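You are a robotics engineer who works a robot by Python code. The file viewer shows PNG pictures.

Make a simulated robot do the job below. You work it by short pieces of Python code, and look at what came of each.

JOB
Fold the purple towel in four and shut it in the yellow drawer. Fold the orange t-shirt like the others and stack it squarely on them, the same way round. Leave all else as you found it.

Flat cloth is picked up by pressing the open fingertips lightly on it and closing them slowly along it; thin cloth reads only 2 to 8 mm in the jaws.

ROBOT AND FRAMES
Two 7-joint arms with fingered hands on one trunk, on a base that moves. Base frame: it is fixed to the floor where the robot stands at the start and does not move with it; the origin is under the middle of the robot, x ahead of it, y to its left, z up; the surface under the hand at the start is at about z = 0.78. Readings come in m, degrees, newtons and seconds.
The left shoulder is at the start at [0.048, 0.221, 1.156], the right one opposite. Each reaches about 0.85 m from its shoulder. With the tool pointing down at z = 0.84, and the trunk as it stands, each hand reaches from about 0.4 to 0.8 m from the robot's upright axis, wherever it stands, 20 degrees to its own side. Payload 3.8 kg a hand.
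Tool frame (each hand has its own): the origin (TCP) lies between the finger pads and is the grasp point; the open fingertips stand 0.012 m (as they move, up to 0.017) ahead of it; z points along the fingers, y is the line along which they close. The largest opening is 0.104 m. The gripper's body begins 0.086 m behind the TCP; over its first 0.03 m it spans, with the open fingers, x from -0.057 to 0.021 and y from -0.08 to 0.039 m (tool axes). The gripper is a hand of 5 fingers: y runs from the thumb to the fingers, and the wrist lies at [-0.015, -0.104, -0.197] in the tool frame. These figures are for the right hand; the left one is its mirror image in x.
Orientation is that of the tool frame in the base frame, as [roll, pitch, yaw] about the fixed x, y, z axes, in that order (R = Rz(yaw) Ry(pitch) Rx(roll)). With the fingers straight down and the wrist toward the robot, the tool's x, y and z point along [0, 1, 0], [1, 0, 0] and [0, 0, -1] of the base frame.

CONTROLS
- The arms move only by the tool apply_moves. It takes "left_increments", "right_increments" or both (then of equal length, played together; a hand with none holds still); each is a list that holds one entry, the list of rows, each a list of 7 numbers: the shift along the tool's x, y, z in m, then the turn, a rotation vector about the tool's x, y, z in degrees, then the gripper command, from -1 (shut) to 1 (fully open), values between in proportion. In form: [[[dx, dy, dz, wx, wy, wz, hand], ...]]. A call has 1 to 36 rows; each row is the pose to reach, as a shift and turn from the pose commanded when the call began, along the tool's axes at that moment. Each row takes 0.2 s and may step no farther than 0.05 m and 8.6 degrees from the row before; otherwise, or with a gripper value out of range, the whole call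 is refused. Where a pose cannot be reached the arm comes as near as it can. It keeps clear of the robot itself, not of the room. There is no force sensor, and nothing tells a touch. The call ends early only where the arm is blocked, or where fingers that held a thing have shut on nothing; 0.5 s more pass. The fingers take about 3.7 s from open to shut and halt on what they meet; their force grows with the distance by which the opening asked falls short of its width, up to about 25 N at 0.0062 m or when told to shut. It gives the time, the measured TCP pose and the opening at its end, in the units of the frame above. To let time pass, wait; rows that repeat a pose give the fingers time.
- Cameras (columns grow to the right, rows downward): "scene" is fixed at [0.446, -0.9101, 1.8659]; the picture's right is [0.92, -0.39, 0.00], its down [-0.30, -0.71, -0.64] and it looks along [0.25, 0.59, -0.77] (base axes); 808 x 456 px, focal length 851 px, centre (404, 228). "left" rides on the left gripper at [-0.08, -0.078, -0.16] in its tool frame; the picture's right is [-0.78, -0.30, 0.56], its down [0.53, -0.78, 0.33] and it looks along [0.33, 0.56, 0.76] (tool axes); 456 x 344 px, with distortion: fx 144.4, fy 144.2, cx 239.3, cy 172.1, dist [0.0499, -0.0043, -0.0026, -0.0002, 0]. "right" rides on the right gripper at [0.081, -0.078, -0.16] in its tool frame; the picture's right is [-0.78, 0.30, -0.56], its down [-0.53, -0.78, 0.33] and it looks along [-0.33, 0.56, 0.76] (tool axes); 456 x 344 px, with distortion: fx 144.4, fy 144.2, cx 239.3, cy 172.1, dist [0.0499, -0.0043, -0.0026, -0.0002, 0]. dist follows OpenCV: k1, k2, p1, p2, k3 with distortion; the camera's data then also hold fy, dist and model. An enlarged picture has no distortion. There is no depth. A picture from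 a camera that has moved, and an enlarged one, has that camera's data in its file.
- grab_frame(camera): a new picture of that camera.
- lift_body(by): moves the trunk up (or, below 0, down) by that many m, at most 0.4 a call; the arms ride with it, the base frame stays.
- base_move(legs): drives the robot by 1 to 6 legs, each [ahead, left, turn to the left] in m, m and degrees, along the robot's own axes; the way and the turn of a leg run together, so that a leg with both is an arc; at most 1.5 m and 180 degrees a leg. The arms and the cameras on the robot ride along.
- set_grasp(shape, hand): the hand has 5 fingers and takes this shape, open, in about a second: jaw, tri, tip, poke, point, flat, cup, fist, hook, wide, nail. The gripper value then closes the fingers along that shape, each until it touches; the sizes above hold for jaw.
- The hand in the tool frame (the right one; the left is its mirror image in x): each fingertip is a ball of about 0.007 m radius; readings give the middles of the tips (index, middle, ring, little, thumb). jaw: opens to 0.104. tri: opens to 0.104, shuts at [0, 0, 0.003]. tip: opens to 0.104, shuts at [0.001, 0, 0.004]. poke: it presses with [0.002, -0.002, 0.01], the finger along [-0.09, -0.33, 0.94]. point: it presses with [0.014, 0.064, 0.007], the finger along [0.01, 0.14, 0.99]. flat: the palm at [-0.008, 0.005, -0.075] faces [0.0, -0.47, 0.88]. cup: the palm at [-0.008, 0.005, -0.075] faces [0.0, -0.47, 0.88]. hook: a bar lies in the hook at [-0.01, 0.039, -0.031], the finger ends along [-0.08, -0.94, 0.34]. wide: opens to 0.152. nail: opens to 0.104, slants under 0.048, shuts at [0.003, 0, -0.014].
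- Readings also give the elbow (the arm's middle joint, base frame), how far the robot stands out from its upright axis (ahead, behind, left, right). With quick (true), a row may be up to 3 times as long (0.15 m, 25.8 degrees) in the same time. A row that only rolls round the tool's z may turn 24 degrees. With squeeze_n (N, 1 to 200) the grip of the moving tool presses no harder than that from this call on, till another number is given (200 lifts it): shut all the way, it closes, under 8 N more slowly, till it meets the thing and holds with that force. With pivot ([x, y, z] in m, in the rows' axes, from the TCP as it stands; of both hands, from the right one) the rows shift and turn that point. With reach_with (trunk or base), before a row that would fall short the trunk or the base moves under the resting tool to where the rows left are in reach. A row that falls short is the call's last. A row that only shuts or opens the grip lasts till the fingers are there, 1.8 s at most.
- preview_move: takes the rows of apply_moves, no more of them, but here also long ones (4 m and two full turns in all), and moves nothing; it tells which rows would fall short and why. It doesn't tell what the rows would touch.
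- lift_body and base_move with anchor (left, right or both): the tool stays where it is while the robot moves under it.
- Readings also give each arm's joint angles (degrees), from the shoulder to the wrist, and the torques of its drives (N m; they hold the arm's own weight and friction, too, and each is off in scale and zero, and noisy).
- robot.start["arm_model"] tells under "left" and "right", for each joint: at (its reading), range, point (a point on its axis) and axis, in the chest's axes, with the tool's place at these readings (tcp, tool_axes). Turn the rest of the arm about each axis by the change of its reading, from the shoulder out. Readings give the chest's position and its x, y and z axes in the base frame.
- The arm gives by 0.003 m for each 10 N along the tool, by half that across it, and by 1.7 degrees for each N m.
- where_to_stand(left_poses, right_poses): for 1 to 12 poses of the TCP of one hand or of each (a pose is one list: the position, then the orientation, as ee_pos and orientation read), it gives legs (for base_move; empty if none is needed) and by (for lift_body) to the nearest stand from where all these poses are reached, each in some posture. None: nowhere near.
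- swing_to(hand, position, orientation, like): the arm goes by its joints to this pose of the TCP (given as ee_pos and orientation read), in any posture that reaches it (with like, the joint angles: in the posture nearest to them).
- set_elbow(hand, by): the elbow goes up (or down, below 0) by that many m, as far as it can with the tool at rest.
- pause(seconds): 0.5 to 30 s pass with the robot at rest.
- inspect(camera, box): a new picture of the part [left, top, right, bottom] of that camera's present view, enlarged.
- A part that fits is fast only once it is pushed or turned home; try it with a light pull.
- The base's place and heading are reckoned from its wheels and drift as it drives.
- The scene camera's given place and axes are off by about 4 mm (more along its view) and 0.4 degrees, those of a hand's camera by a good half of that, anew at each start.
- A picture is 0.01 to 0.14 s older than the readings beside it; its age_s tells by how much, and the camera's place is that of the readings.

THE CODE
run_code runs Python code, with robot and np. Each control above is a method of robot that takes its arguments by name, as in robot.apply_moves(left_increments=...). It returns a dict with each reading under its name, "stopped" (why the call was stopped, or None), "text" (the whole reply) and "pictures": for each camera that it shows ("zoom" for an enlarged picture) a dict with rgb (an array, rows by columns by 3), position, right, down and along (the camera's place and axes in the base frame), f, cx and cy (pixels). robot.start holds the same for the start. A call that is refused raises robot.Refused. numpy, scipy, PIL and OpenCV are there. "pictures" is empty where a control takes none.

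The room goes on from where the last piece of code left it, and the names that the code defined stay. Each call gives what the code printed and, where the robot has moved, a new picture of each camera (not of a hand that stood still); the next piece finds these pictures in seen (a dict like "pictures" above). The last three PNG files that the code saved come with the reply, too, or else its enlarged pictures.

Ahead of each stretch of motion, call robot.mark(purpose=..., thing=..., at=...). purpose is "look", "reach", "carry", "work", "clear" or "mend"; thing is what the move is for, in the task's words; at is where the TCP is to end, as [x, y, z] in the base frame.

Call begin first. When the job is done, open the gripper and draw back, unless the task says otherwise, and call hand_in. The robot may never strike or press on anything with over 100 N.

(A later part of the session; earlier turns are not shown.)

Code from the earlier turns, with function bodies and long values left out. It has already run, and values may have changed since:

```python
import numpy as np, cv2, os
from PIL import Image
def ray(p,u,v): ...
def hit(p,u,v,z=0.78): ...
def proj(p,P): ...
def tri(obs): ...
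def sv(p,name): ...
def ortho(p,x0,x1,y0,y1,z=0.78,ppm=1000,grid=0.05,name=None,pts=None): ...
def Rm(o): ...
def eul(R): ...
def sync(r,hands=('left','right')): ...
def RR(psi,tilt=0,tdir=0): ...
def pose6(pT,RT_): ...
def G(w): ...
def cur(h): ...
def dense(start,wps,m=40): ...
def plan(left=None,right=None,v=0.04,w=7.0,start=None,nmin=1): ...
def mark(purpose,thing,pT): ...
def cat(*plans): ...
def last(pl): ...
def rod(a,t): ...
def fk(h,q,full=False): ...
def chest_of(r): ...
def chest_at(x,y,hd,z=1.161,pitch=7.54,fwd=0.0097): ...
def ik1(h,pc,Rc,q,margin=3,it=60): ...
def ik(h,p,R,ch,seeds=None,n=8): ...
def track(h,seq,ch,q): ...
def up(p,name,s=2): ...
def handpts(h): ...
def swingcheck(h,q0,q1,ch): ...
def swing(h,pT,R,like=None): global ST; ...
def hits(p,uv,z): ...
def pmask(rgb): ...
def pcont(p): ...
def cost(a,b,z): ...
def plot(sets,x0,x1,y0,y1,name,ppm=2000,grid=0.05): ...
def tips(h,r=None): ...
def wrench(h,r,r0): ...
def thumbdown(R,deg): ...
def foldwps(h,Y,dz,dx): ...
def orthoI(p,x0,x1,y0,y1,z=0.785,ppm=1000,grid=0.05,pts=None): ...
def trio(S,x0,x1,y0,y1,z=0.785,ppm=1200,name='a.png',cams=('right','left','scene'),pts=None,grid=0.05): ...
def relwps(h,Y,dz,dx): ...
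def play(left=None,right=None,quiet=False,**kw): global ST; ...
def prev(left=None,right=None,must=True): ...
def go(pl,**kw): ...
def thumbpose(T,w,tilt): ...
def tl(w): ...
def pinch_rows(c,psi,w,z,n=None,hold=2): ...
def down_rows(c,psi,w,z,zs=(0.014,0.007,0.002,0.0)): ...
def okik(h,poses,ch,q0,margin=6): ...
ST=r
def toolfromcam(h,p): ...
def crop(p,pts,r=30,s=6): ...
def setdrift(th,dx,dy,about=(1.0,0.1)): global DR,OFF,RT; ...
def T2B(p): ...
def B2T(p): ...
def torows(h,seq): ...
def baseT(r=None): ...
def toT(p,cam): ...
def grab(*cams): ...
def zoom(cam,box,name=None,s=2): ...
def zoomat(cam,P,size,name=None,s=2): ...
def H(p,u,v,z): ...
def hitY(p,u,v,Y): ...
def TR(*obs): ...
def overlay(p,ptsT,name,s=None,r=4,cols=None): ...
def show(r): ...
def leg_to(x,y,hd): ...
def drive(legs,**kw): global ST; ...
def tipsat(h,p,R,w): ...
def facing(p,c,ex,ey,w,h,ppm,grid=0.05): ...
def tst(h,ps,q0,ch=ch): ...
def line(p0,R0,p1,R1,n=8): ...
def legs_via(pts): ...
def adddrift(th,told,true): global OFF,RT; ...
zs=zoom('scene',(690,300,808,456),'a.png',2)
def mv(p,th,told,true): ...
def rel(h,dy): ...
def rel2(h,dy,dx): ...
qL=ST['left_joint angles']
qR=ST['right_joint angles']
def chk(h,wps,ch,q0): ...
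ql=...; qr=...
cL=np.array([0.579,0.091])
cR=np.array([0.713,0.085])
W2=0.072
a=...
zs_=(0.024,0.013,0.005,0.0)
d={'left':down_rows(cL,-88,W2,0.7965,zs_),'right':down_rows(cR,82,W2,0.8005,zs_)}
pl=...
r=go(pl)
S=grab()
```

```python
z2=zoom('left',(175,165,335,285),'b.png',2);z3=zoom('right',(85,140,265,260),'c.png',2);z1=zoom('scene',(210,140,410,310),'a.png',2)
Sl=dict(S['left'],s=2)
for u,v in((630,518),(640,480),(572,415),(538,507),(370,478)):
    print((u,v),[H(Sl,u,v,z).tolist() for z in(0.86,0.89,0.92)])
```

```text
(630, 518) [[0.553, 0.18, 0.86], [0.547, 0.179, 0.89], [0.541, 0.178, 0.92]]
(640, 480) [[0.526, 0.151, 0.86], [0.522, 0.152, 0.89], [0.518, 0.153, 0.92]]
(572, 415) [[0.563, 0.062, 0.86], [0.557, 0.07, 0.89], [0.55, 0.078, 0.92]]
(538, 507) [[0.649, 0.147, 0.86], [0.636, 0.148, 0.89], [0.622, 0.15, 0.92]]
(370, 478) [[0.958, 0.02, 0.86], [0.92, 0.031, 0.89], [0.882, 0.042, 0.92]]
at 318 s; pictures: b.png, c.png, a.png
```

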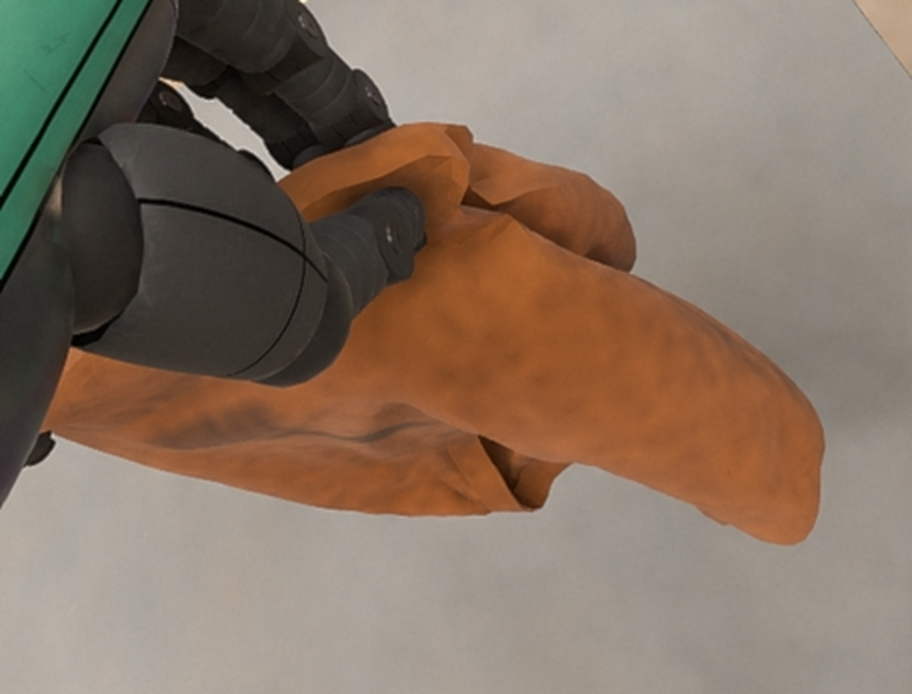

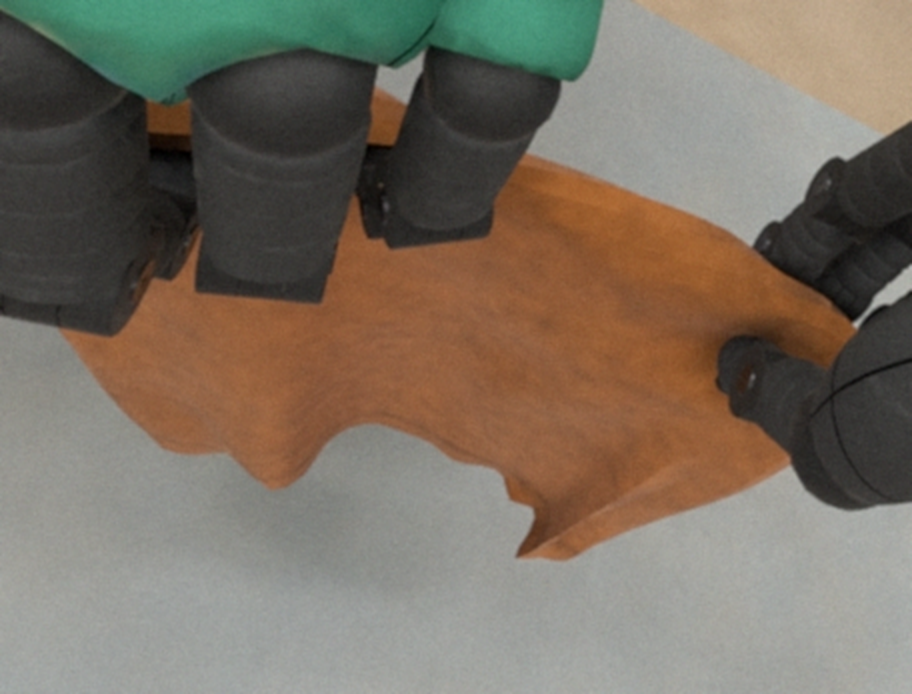

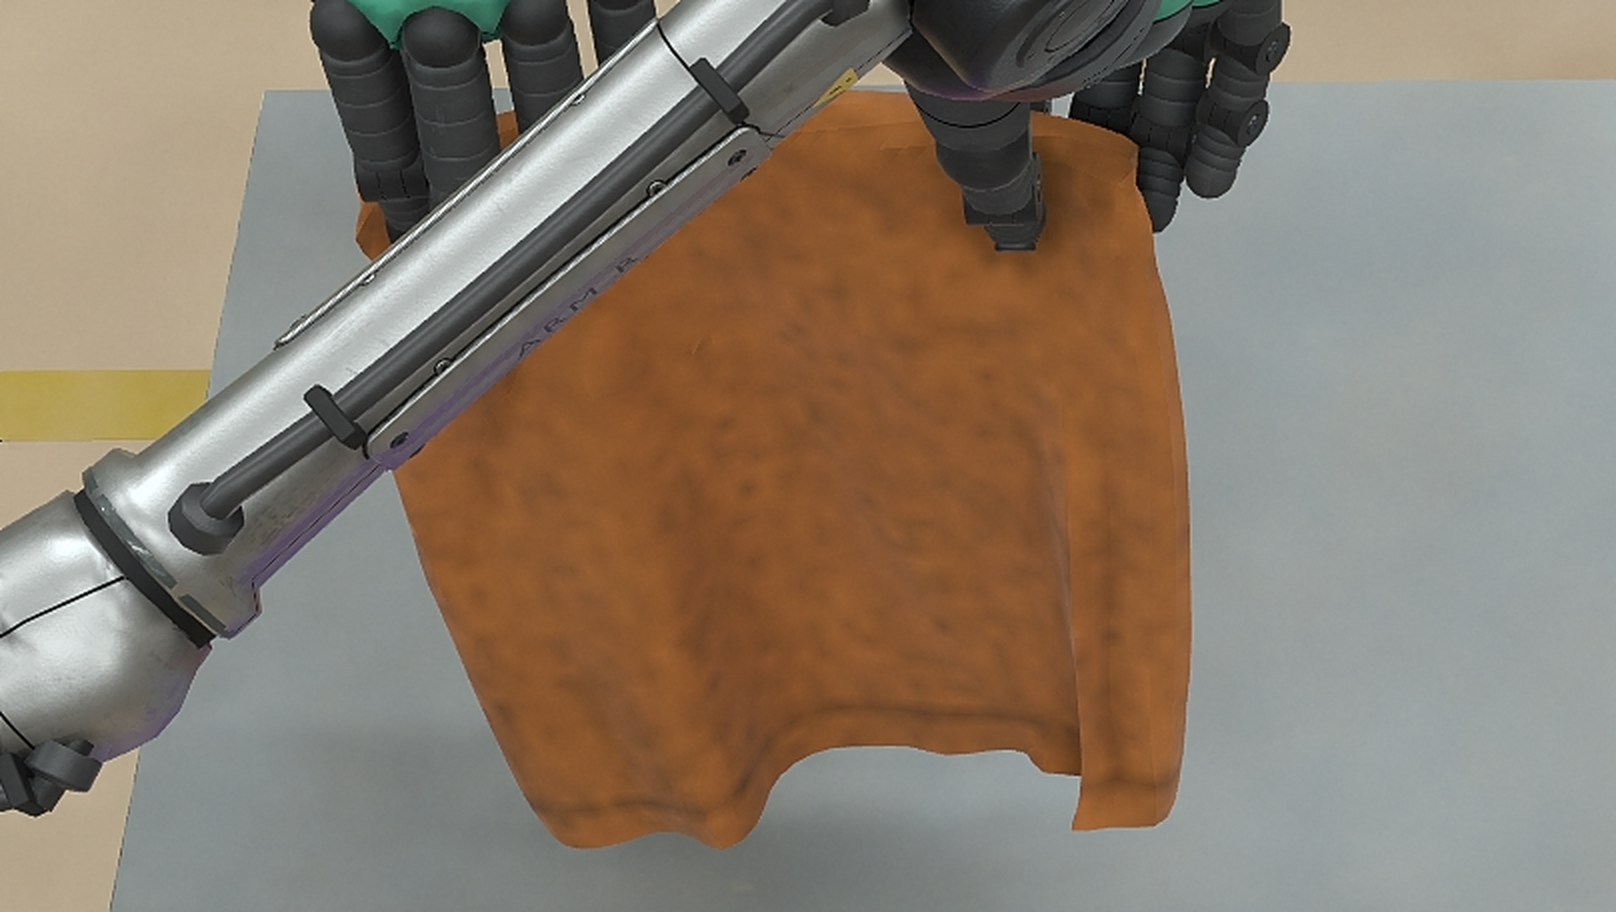

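```python
mark('carry','orange t-shirt',(1.36,-0.13,1.085))
L=legs_via([(0.03,-0.25,15),(0.30,-0.67,55),(0.80,-0.73,85),(1.33,-0.60,90)]);print(np.round(L,2))
r=drive(L)
S=grab();up(S['scene'],'a.png',2);up(S['right'],'b.png',2);up(S['left'],'c.png',2)
```

```text
[[-1.200e-01 -3.300e-01  1.607e+01]
 [-2.000e-02 -5.100e-01  4.000e+01]
 [ 1.200e-01 -5.000e-01  3.000e+01]
 [ 1.500e-01 -5.200e-01  5.000e+00]]
t=329.5 stop=None base=[ 1.311 -0.593 90.13 ]
 left: [ 1.304 -0.131  1.084] err[0. 0. 0.] y[1.   0.08 0.  ] z[ 0. -0. -1.] w=0.0057 q=[99, 38, -74, 99, 109, -73, -23]
 right: [1.305 0.007 1.087] err[0. 0. 0.] y[-0.99  0.16 -0.  ] z[ 0.   -0.01 -1.  ] w=0.0046 q=[95, 13, -61, 55, 96, -84, -40]
[0.66, 0.33, 0.45, 0.35]
at 330 s; pictures: scene, right, left, a.png, b.png, c.png
```

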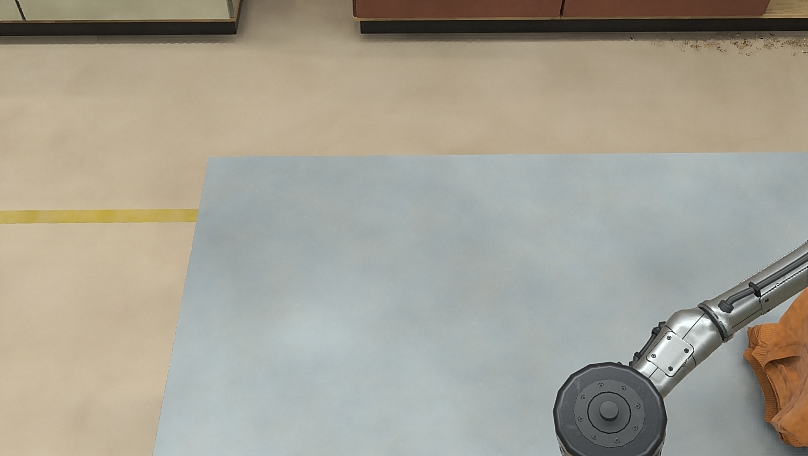

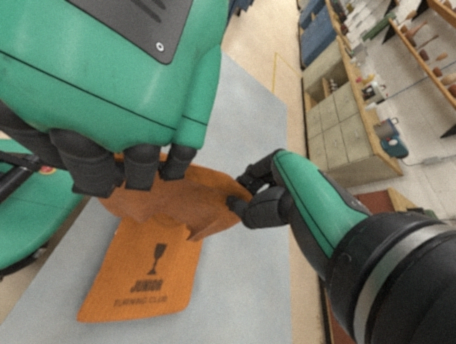

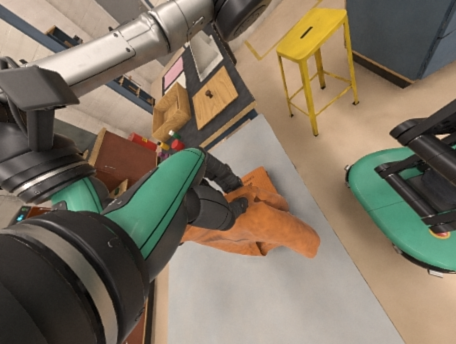

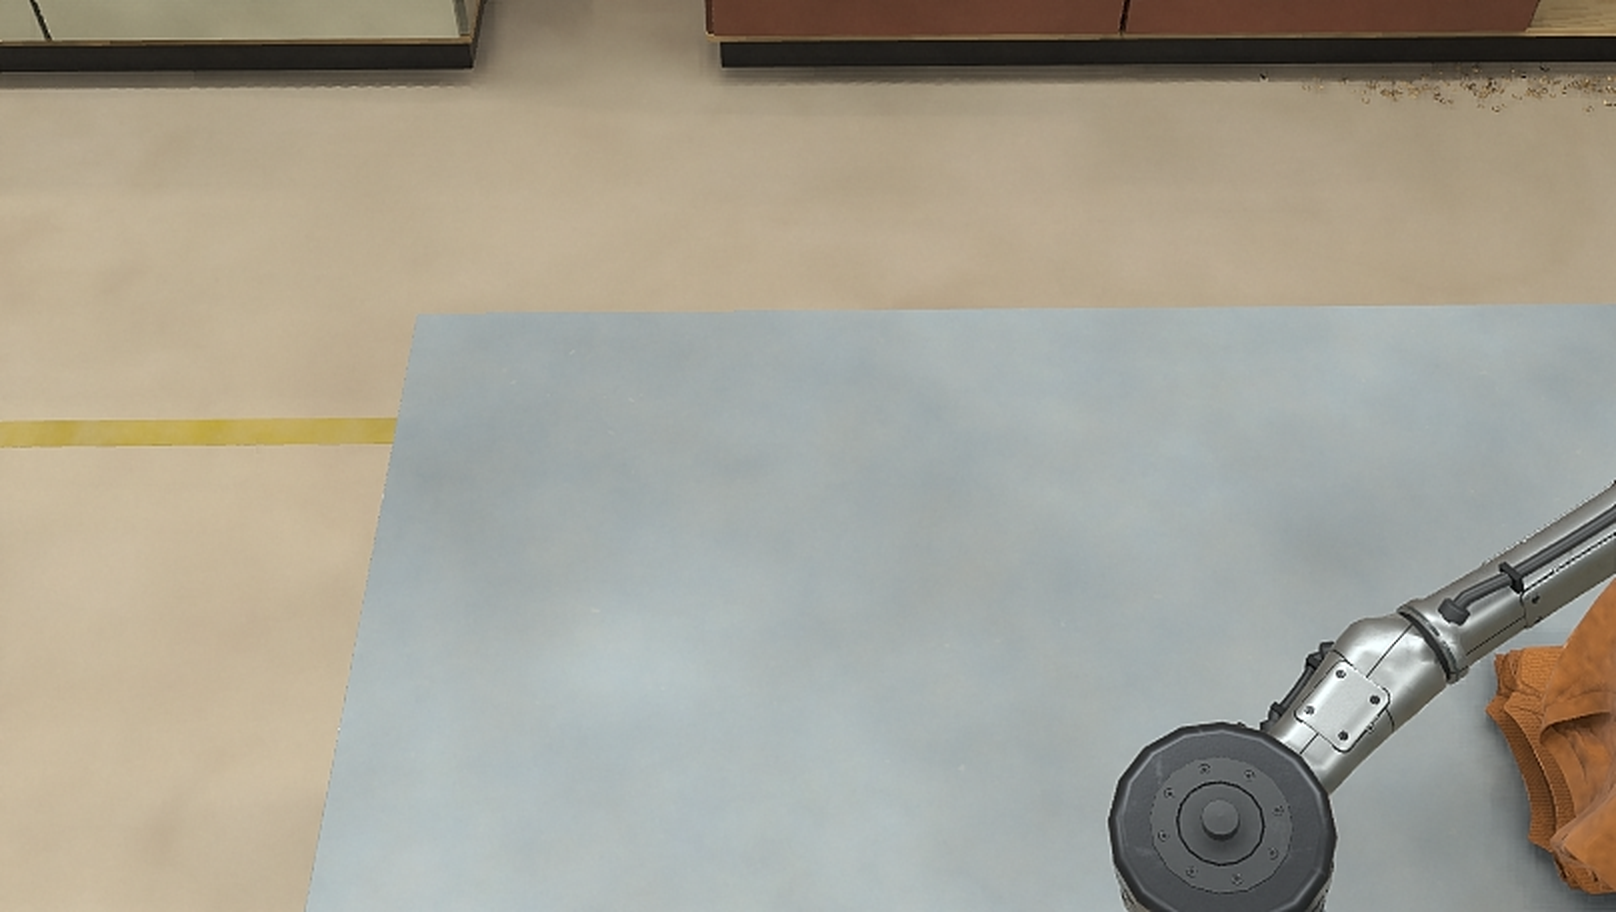

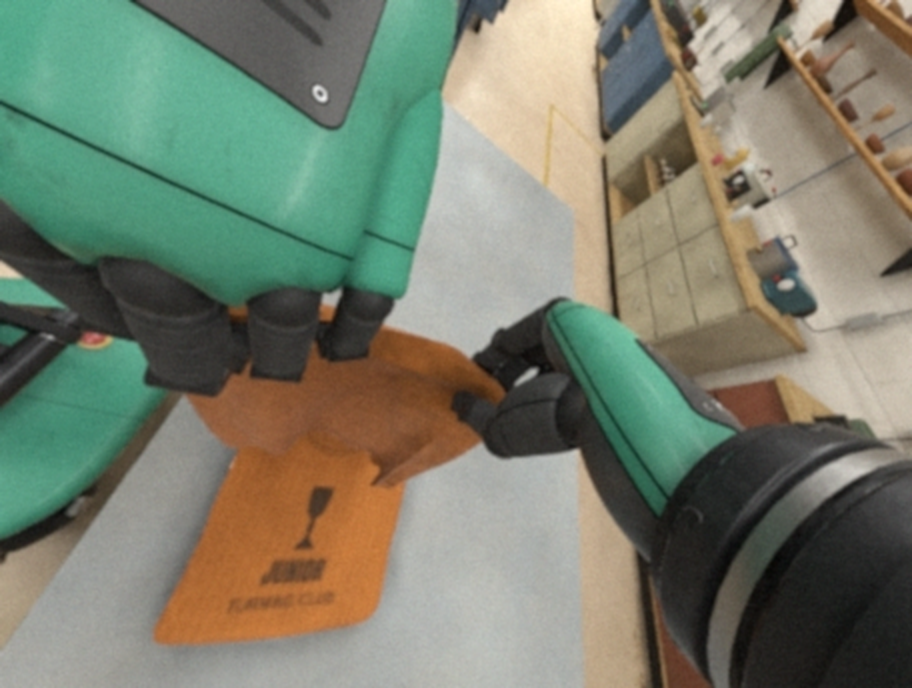

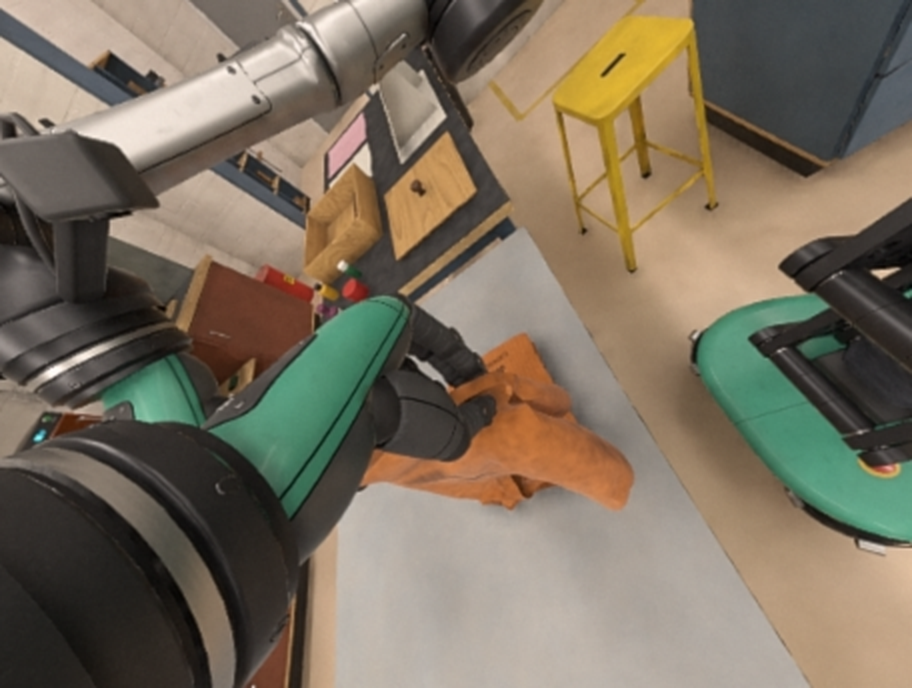

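```python
zr=zoom('right',(65,205,225,335),'b.png',2);zl=zoom('left',(215,150,330,265),'c.png',2)
trio(S,1.12,1.82,-0.28,0.14,z=0.827,ppm=1100,name='a.png',cams=('right','left'))
Sl=dict(S['left'],s=2);Sr=dict(S['right'],s=2)
print('edge L',[H(Sl,u,v,0.785).tolist() for u,v in((523,228),(640,420),(808,686))])
print('edge R',[H(Sr,u,v,0.785).tolist() for u,v in((2,662),(160,425),(574,210),(578,480),(584,686))])
print('fold',H(Sr,156,640,0.82),H(Sr,375,618,0.82),TR((Sr,156,640),(Sl,527,333)))
```

```text
edge L [[1.764, -0.174, 0.785], [1.309, -0.195, 0.785], [1.07, -0.204, 0.785]]
edge R [[1.511, -0.179, 0.785], [1.337, -0.194, 0.785], [0.333, 0.446, 0.785], [1.261, 0.469, 0.785], [1.556, 0.473, 0.785]]
fold [ 1.492 -0.096  0.82 ] [1.479 0.085 0.82 ] (array([ 1.497, -0.1  ,  0.814]), 0.0045)
at 332 s; pictures: b.png, c.png, a.png
```

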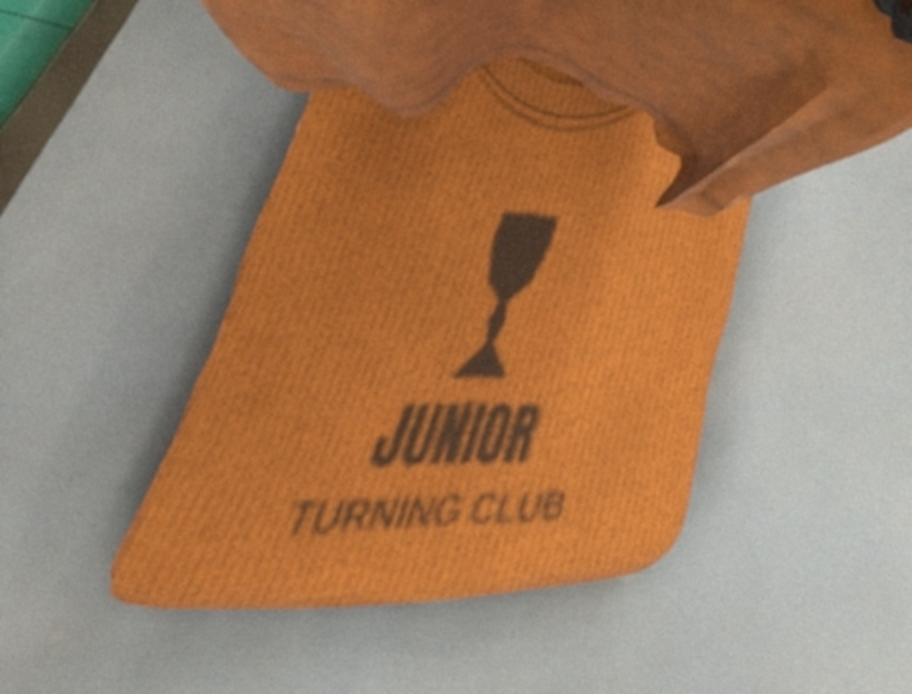

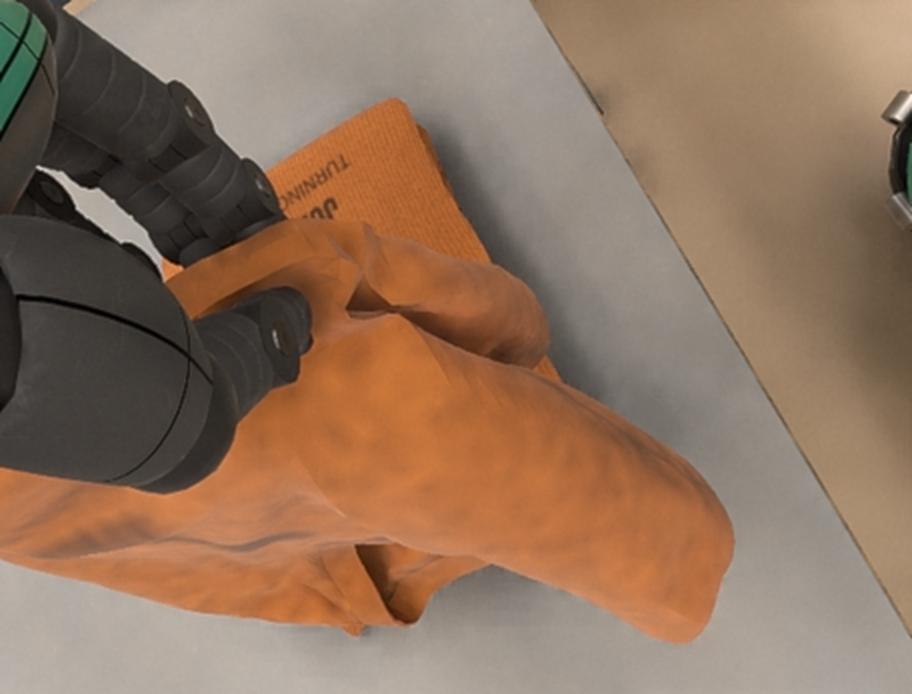

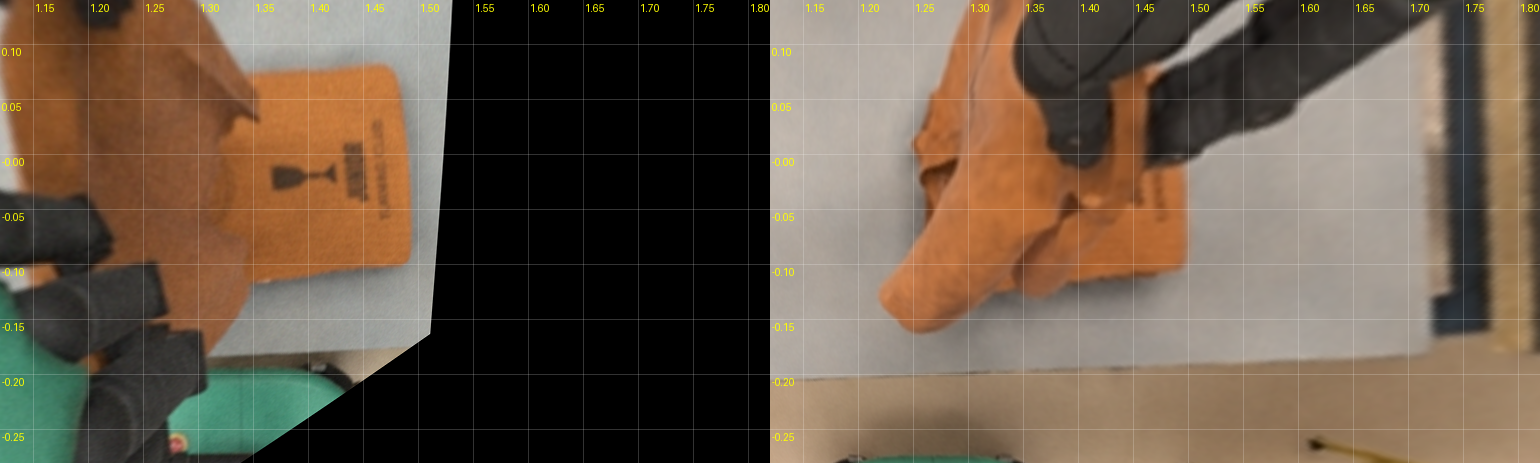

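```python
AX=4.5;u_=np.array([np.cos(np.deg2rad(AX)),np.sin(np.deg2rad(AX)),0]);n_=np.array([-u_[1],u_[0],0])
FOLD=np.array([1.486,-0.008,0])
def hands(s,z,leanL,leanR,g=-1,yawR=-12):
    c=FOLD+u_*s+[0,0,z]
    return dict(left=(c-0.0715*n_,RR(AX,leanL,180+AX),g),right=(c+0.0665*n_,RR(180+AX+yawR,leanR,180+AX),g))
def wp(*hs): return dict(left=[h['left'] for h in hs],right=[h['right'] for h in hs])
mark('carry','orange t-shirt',FOLD-0.03*u_+[0,0,0.852])
drive([leg_to(1.35,-0.505,93)])
p0=plan(**wp(hands(-0.235,1.06,20,25)),v=0.025)
p1=plan(**wp(hands(-0.225,1.025,22,27),hands(-0.03,0.852,28,35)),v=0.02,start=last(p0))
prev(**cat(p0,p1))
r=play(**p0)
S=grab();up(S['right'],'b.png',2);up(S['left'],'c.png',2);z1=zoom('scene',(608,230,808,456),'a.png',2)
```

```text
t=333.8 stop=None base=[ 1.351 -0.505 92.93 ]
 left: [ 1.319 -0.046  1.084] err[0. 0. 0.] y[0.99 0.14 0.  ] z[ 0. -0. -1.] w=0.0057 q=[99, 38, -74, 99, 109, -73, -23]
 right: [1.312 0.093 1.086] err[0. 0. 0.] y[-0.99  0.11 -0.  ] z[ 0.   -0.01 -1.  ] w=0.0042 q=[95, 13, -61, 55, 96, -84, -40]
[0.66, 0.39, 0.45, 0.36] 
[23 rows] every row is in reach
t=335.4 stop=None base=[ 1.351 -0.505 92.93 ]
 left: [ 1.257 -0.099  1.061] err[-0.6 -1.   0.6] y[ 0.94  0.07 -0.34] z[-0.34 -0.03 -0.94] w=0.0057 q=[104, 41, -79, 108, 106, -87, -19]
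 right: [1.247 0.039 1.06 ] err[ 0.3 -1.   0.1] y[-0.9   0.13  0.41] z[-0.42 -0.03 -0.91] w=0.0042 q=[75, 21, -52, 79, 99, -63, -34]
at 336 s; pictures: scene, right, left, b.png, c.png, a.png
```

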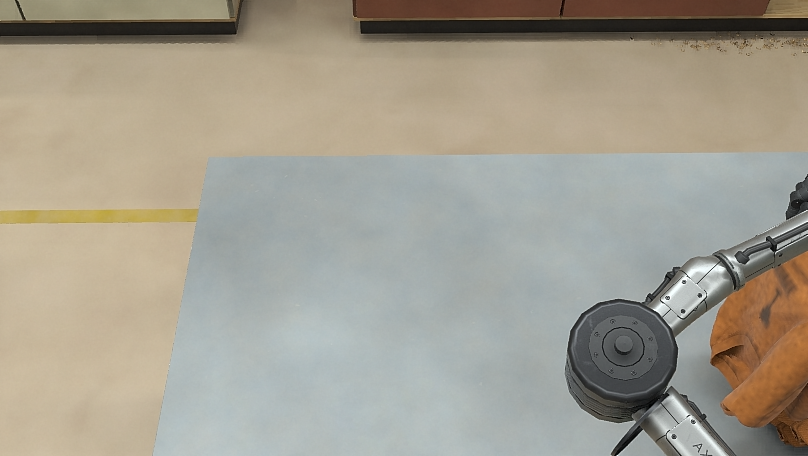

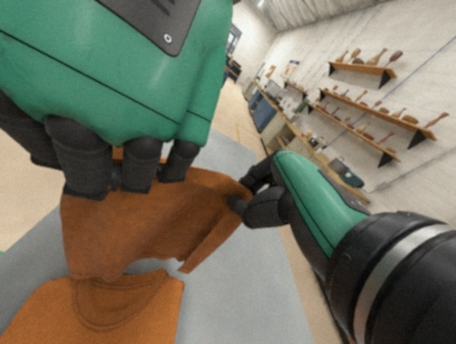

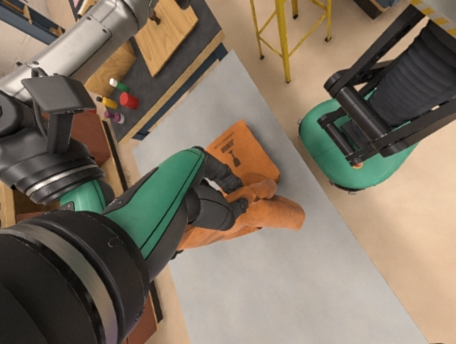

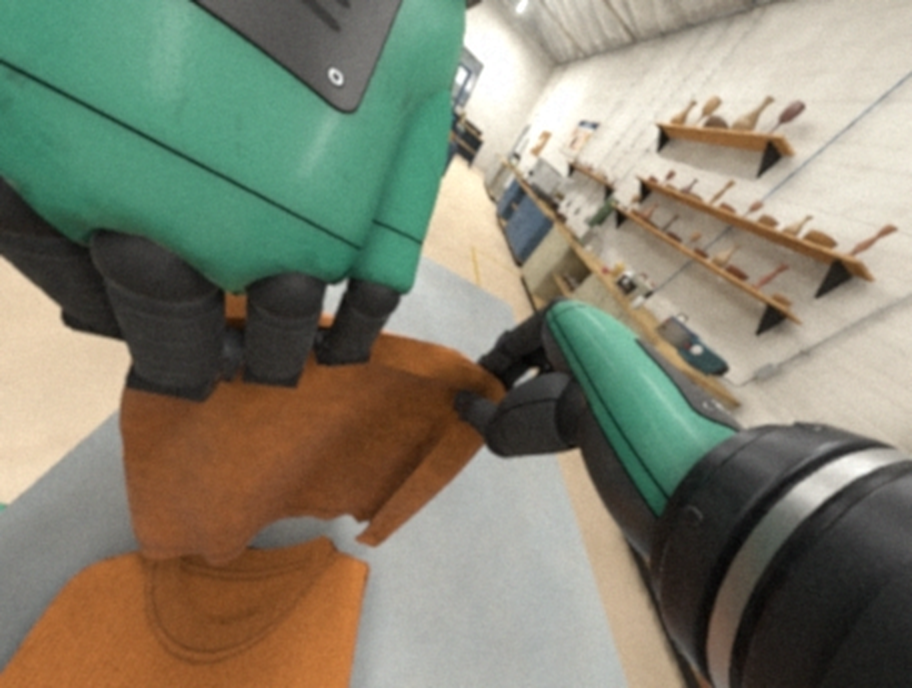

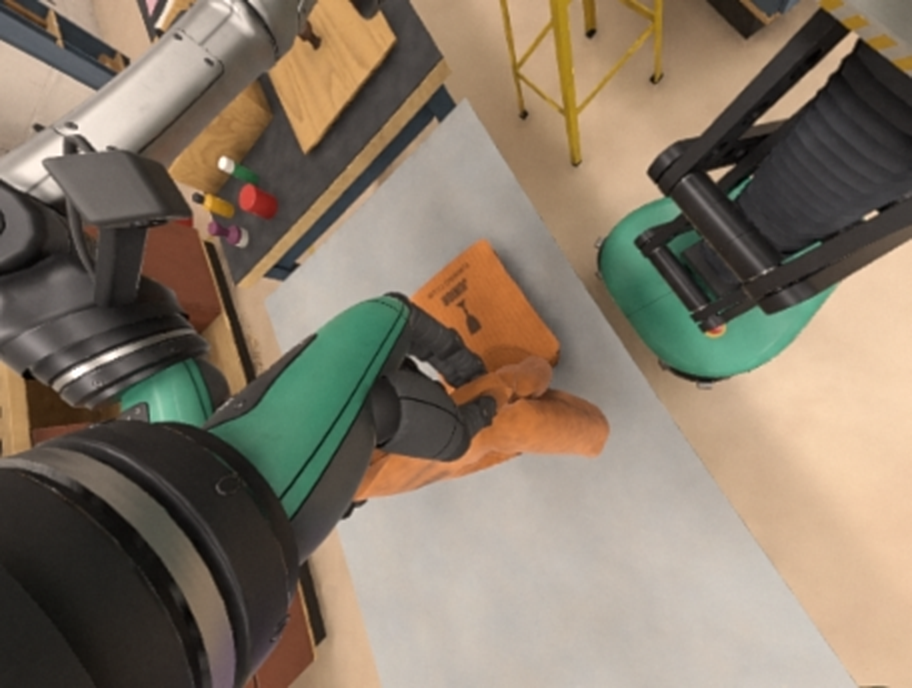

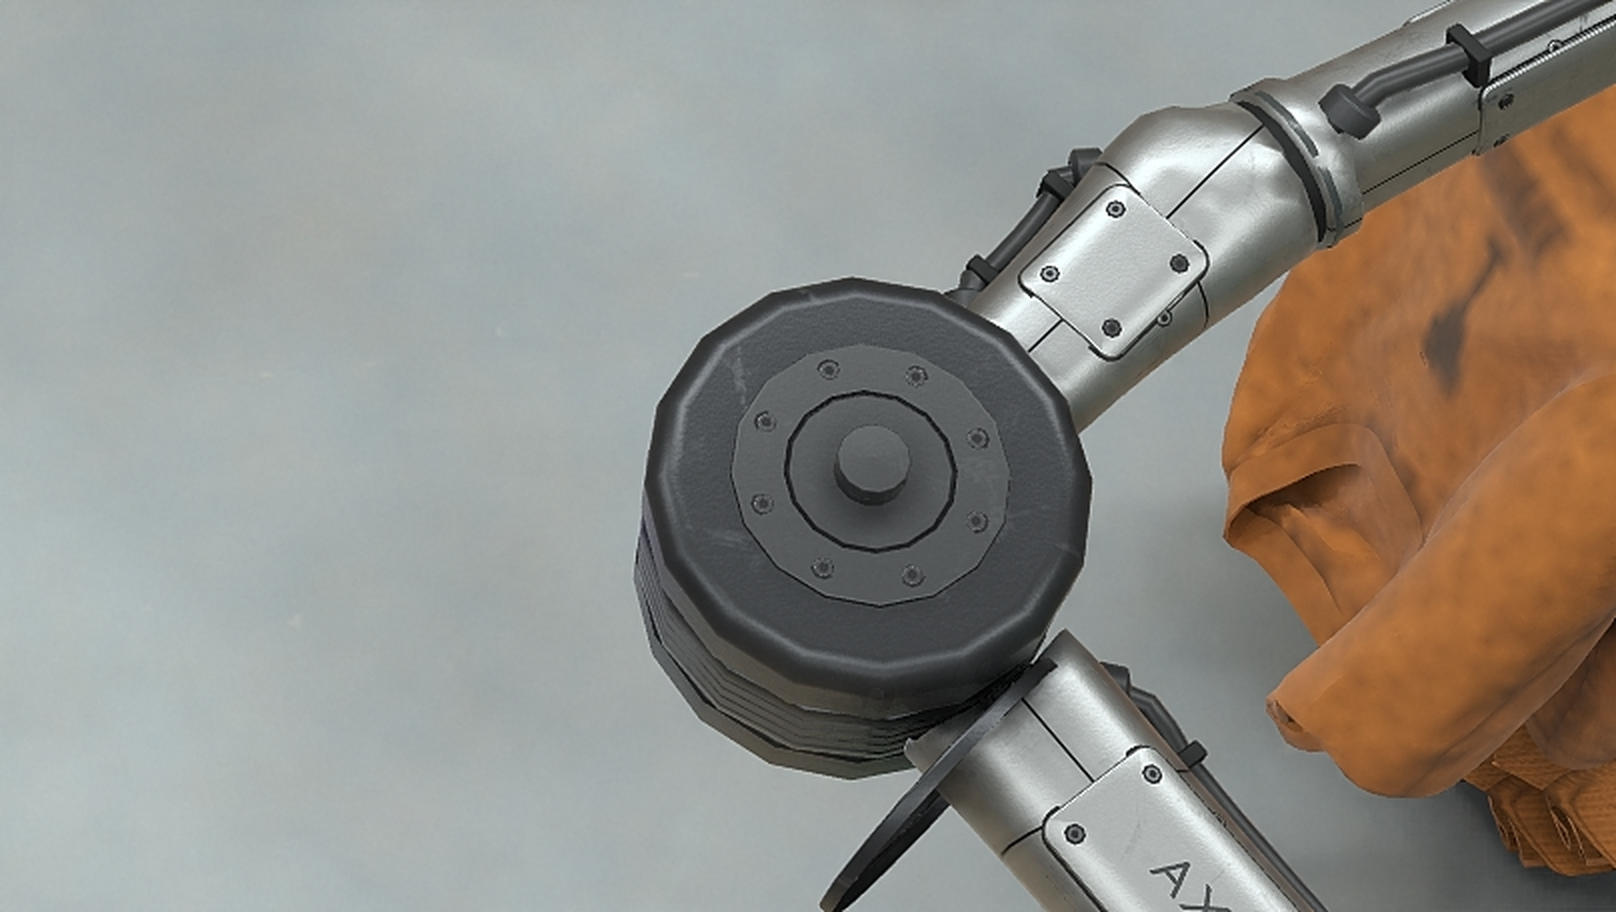

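```python
Sl=dict(S['left'],s=2);Sr=dict(S['right'],s=2)
for nm,(u,v) in dict(hemN=(145,555),hem2=(222,564),hemM=(300,515),hemF=(372,545)).items(): print(nm,[H(Sr,u,v,z).tolist() for z in(0.85,0.865,0.88)])
for nm,(u,v) in dict(shN=(80,570),shF=(368,562),tipF=(330,540),neck=(205,662)).items(): print(nm,H(Sr,u,v,0.828))
for nm,(u,v) in dict(foldN=(486,240),shN=(558,345),trophy=(470,318)).items(): print('L',nm,H(Sl,u,v,0.824))
for nm,(u,v) in dict(collarN=(600,455),hemN=(550,375)).items(): print('L',nm,[H(Sl,u,v,z).tolist() for z in(0.85,0.865,0.88)])
trio(S,1.12,1.62,-0.24,0.16,z=0.827,ppm=1500,name='a.png',cams=('right','left'))
zr=zoom('right',(20,200,230,344),'b.png',2)
```

```text
hemN [[1.285, -0.095, 0.85], [1.289, -0.093, 0.865], [1.294, -0.091, 0.88]]
hem2 [[1.287, -0.05, 0.85], [1.291, -0.05, 0.865], [1.295, -0.05, 0.88]]
hemM [[1.247, -0.013, 0.85], [1.253, -0.015, 0.865], [1.259, -0.016, 0.88]]
hemF [[1.262, 0.059, 0.85], [1.267, 0.054, 0.865], [1.272, 0.049, 0.88]]
shN [ 1.29  -0.124  0.828]
shF [1.269 0.065 0.828]
tipF [1.255 0.024 0.828]
neck [ 1.332 -0.03   0.828]
L foldN [ 1.495 -0.105  0.824]
L shN [ 1.294 -0.127  0.824]
L trophy [ 1.398 -0.025  0.824]
L collarN [[1.151, -0.112, 0.85], [1.154, -0.114, 0.865], [1.158, -0.117, 0.88]]
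L hemN [[1.261, -0.103, 0.85], [1.26, -0.106, 0.865], [1.259, -0.109, 0.88]]
at 337 s; pictures: a.png, b.png
```

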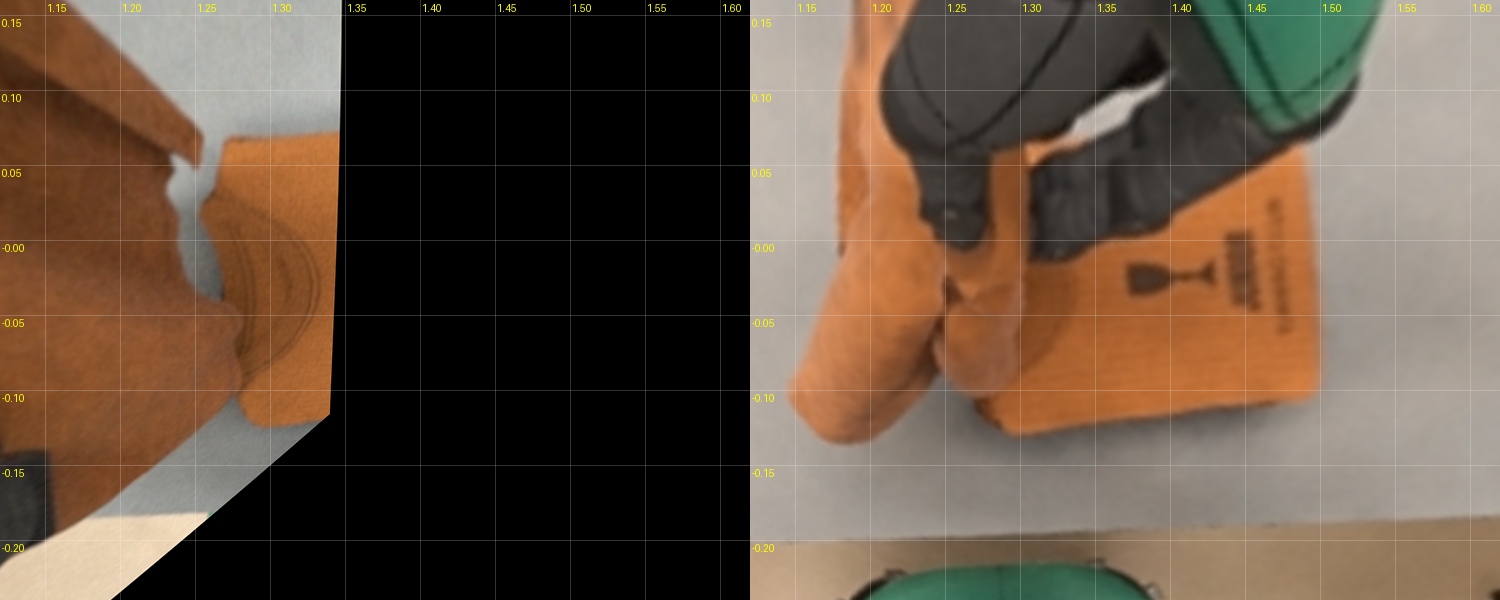

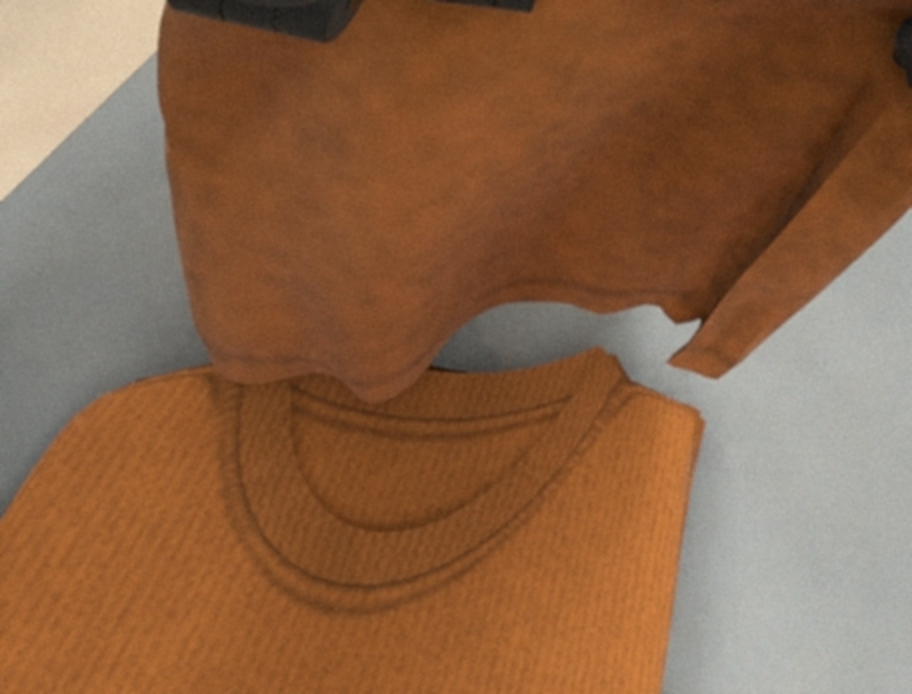

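```python
FOLD=np.array([1.490,-0.011,0])
p1=plan(**wp(hands(-0.215,1.03,21,26),hands(-0.12,0.935,25,31),hands(-0.028,0.856,28,35)),v=0.018)
r=go(p1)
S=grab();up(S['right'],'b.png',2);up(S['left'],'c.png',2);z1=zoom('scene',(668,290,808,456),'a.png',2)
```

```text
[19 rows] every row is in reach
t=340.9 stop=None base=[ 1.351 -0.505 92.93 ]
 left: [ 1.467 -0.086  0.857] err[-1.  -1.6  0.7] y[ 0.88  0.07 -0.47] z[-0.46 -0.04 -0.88] w=0.0057 q=[88, -3, -94, 74, 84, -75, -11]
 right: [1.456 0.052 0.856] err[-0.5 -0.7  0.1] y[-0.82  0.14  0.56] z[-0.57 -0.04 -0.82] w=0.0042 q=[48, 35, -38, 64, 120, -73, -80]
at 342 s; pictures: scene, right, left, b.png, c.png, a.png
```

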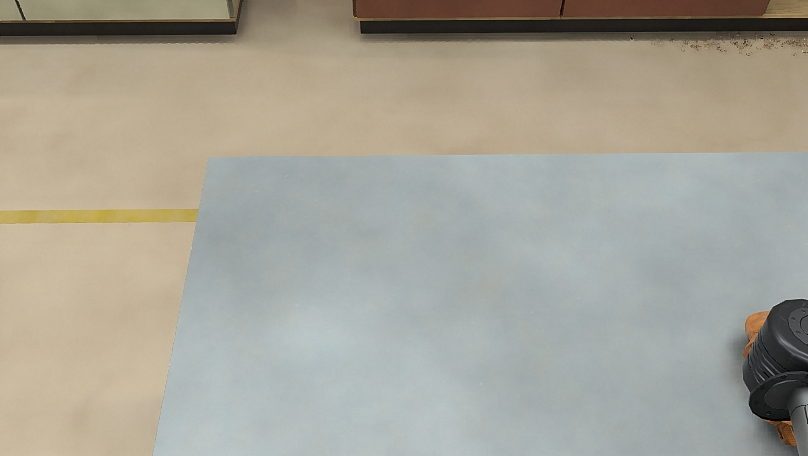

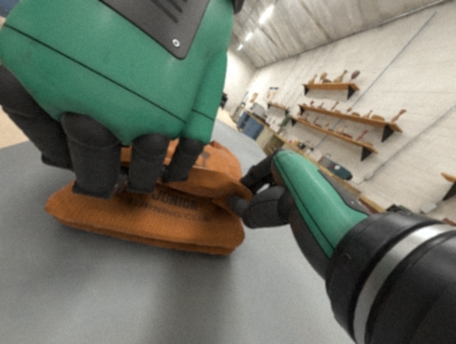

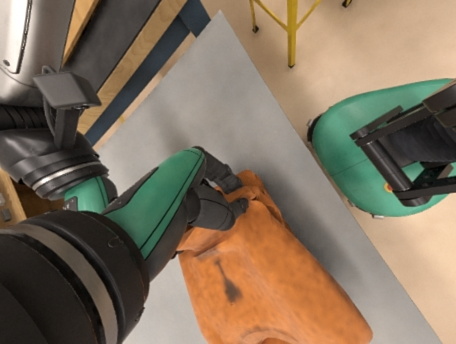

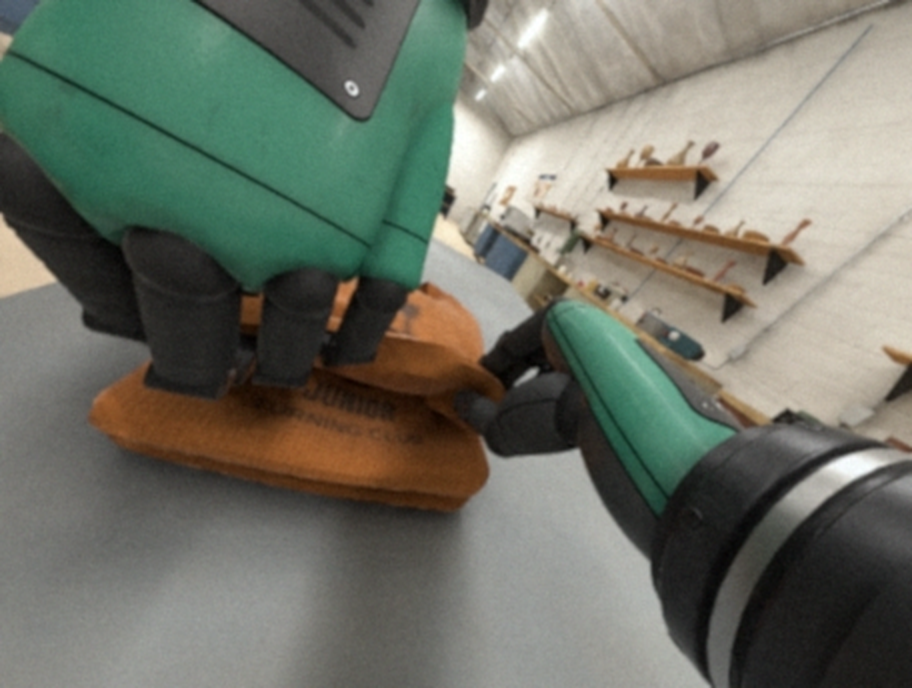

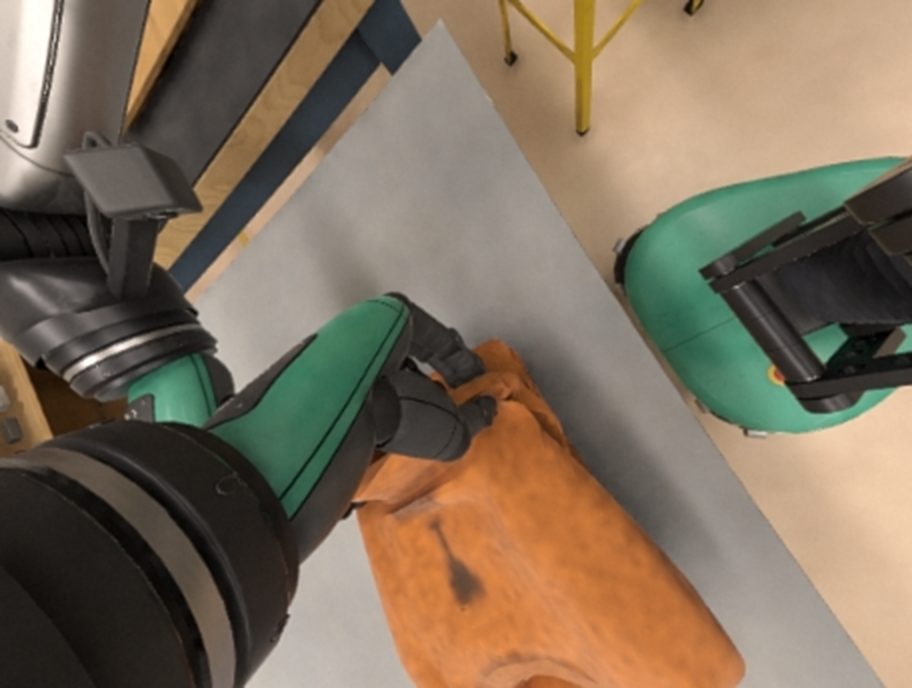

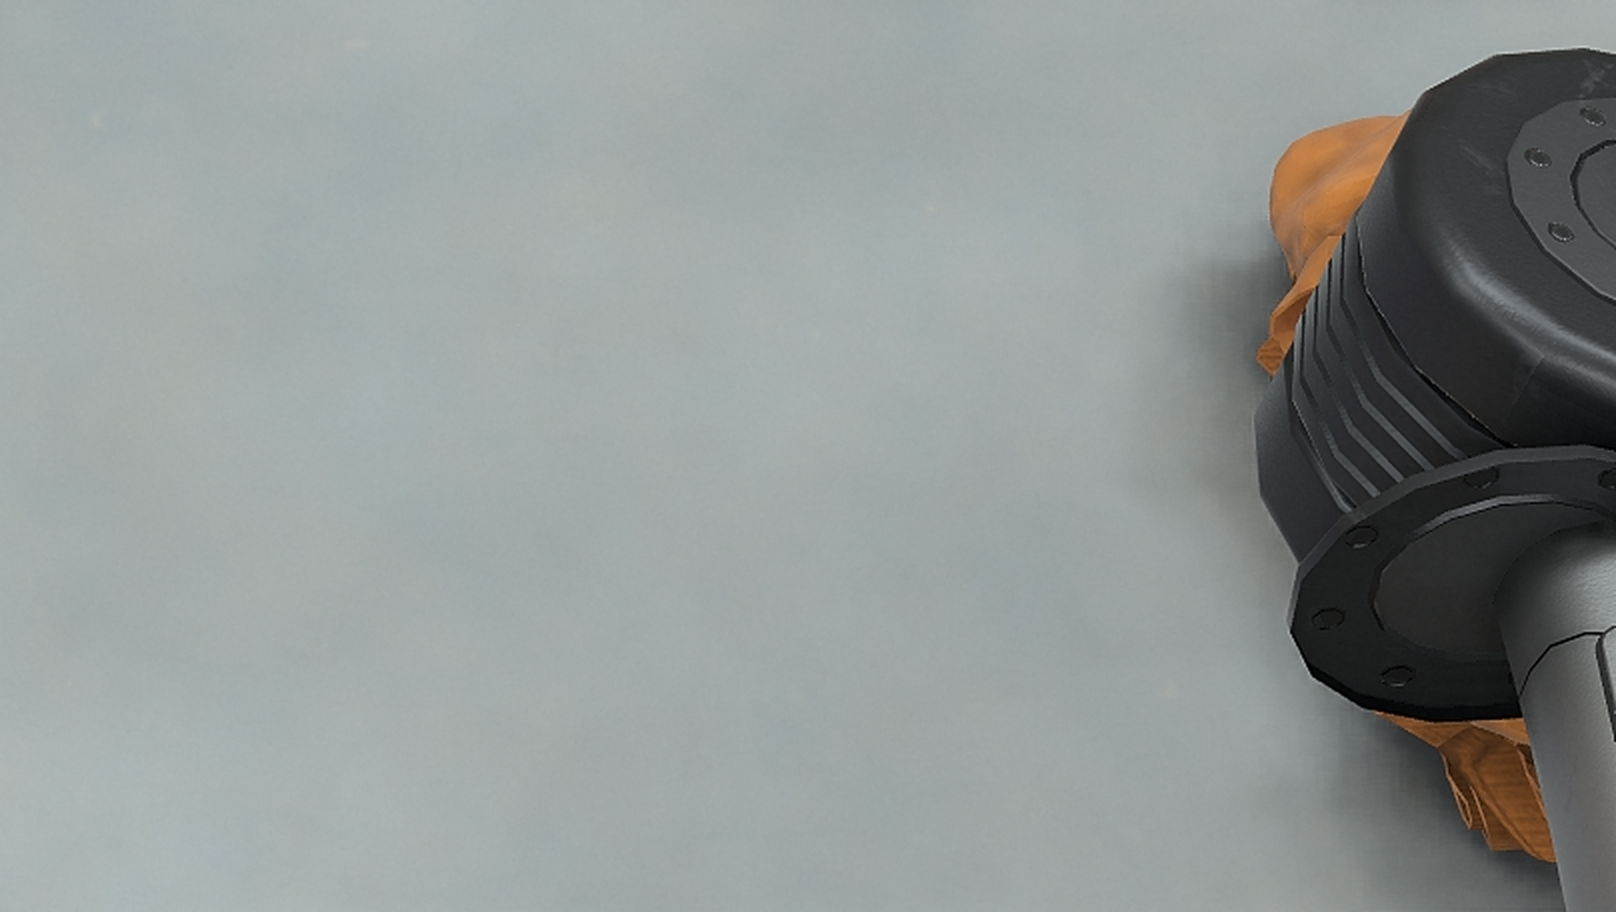

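```python
print('stack tip before/after',H(zs,1236,320,0.805),H(z1,1258,355,0.805),H(zs,1485,846,0.79),H(z1,1490,850,0.79))
print('my far shoulder',[H(z1,1275,170,z).tolist() for z in(0.84,0.85,0.86)],'stack shA',H(zs,1345,142,0.83))
pts=[(1.495,-0.105),(1.482,0.08),(1.269,0.065),(1.292,-0.125),(1.255,0.022),(1.263,-0.085)]
Image.fromarray(np.hstack([np.array(orthoI(S['left'],1.18,1.58,-0.2,0.14,z,1900,0.05,pts)) for z in(0.824,0.858)])).save('a.png')
zr=zoom('right',(30,120,270,270),'b.png',2);zl=zoom('left',(165,150,390,344),'c.png',2)
```

```text
stack tip before/after [ 1.258 -0.006  0.805] [ 1.258 -0.006  0.805] [ 1.286 -0.139  0.79 ] [ 1.285 -0.139  0.79 ]
my far shoulder [[1.26, 0.029, 0.84], [1.256, 0.022, 0.85], [1.251, 0.015, 0.86]] stack shA [1.287 0.03  0.83 ]
at 342 s; pictures: a.png, b.png, c.png
```

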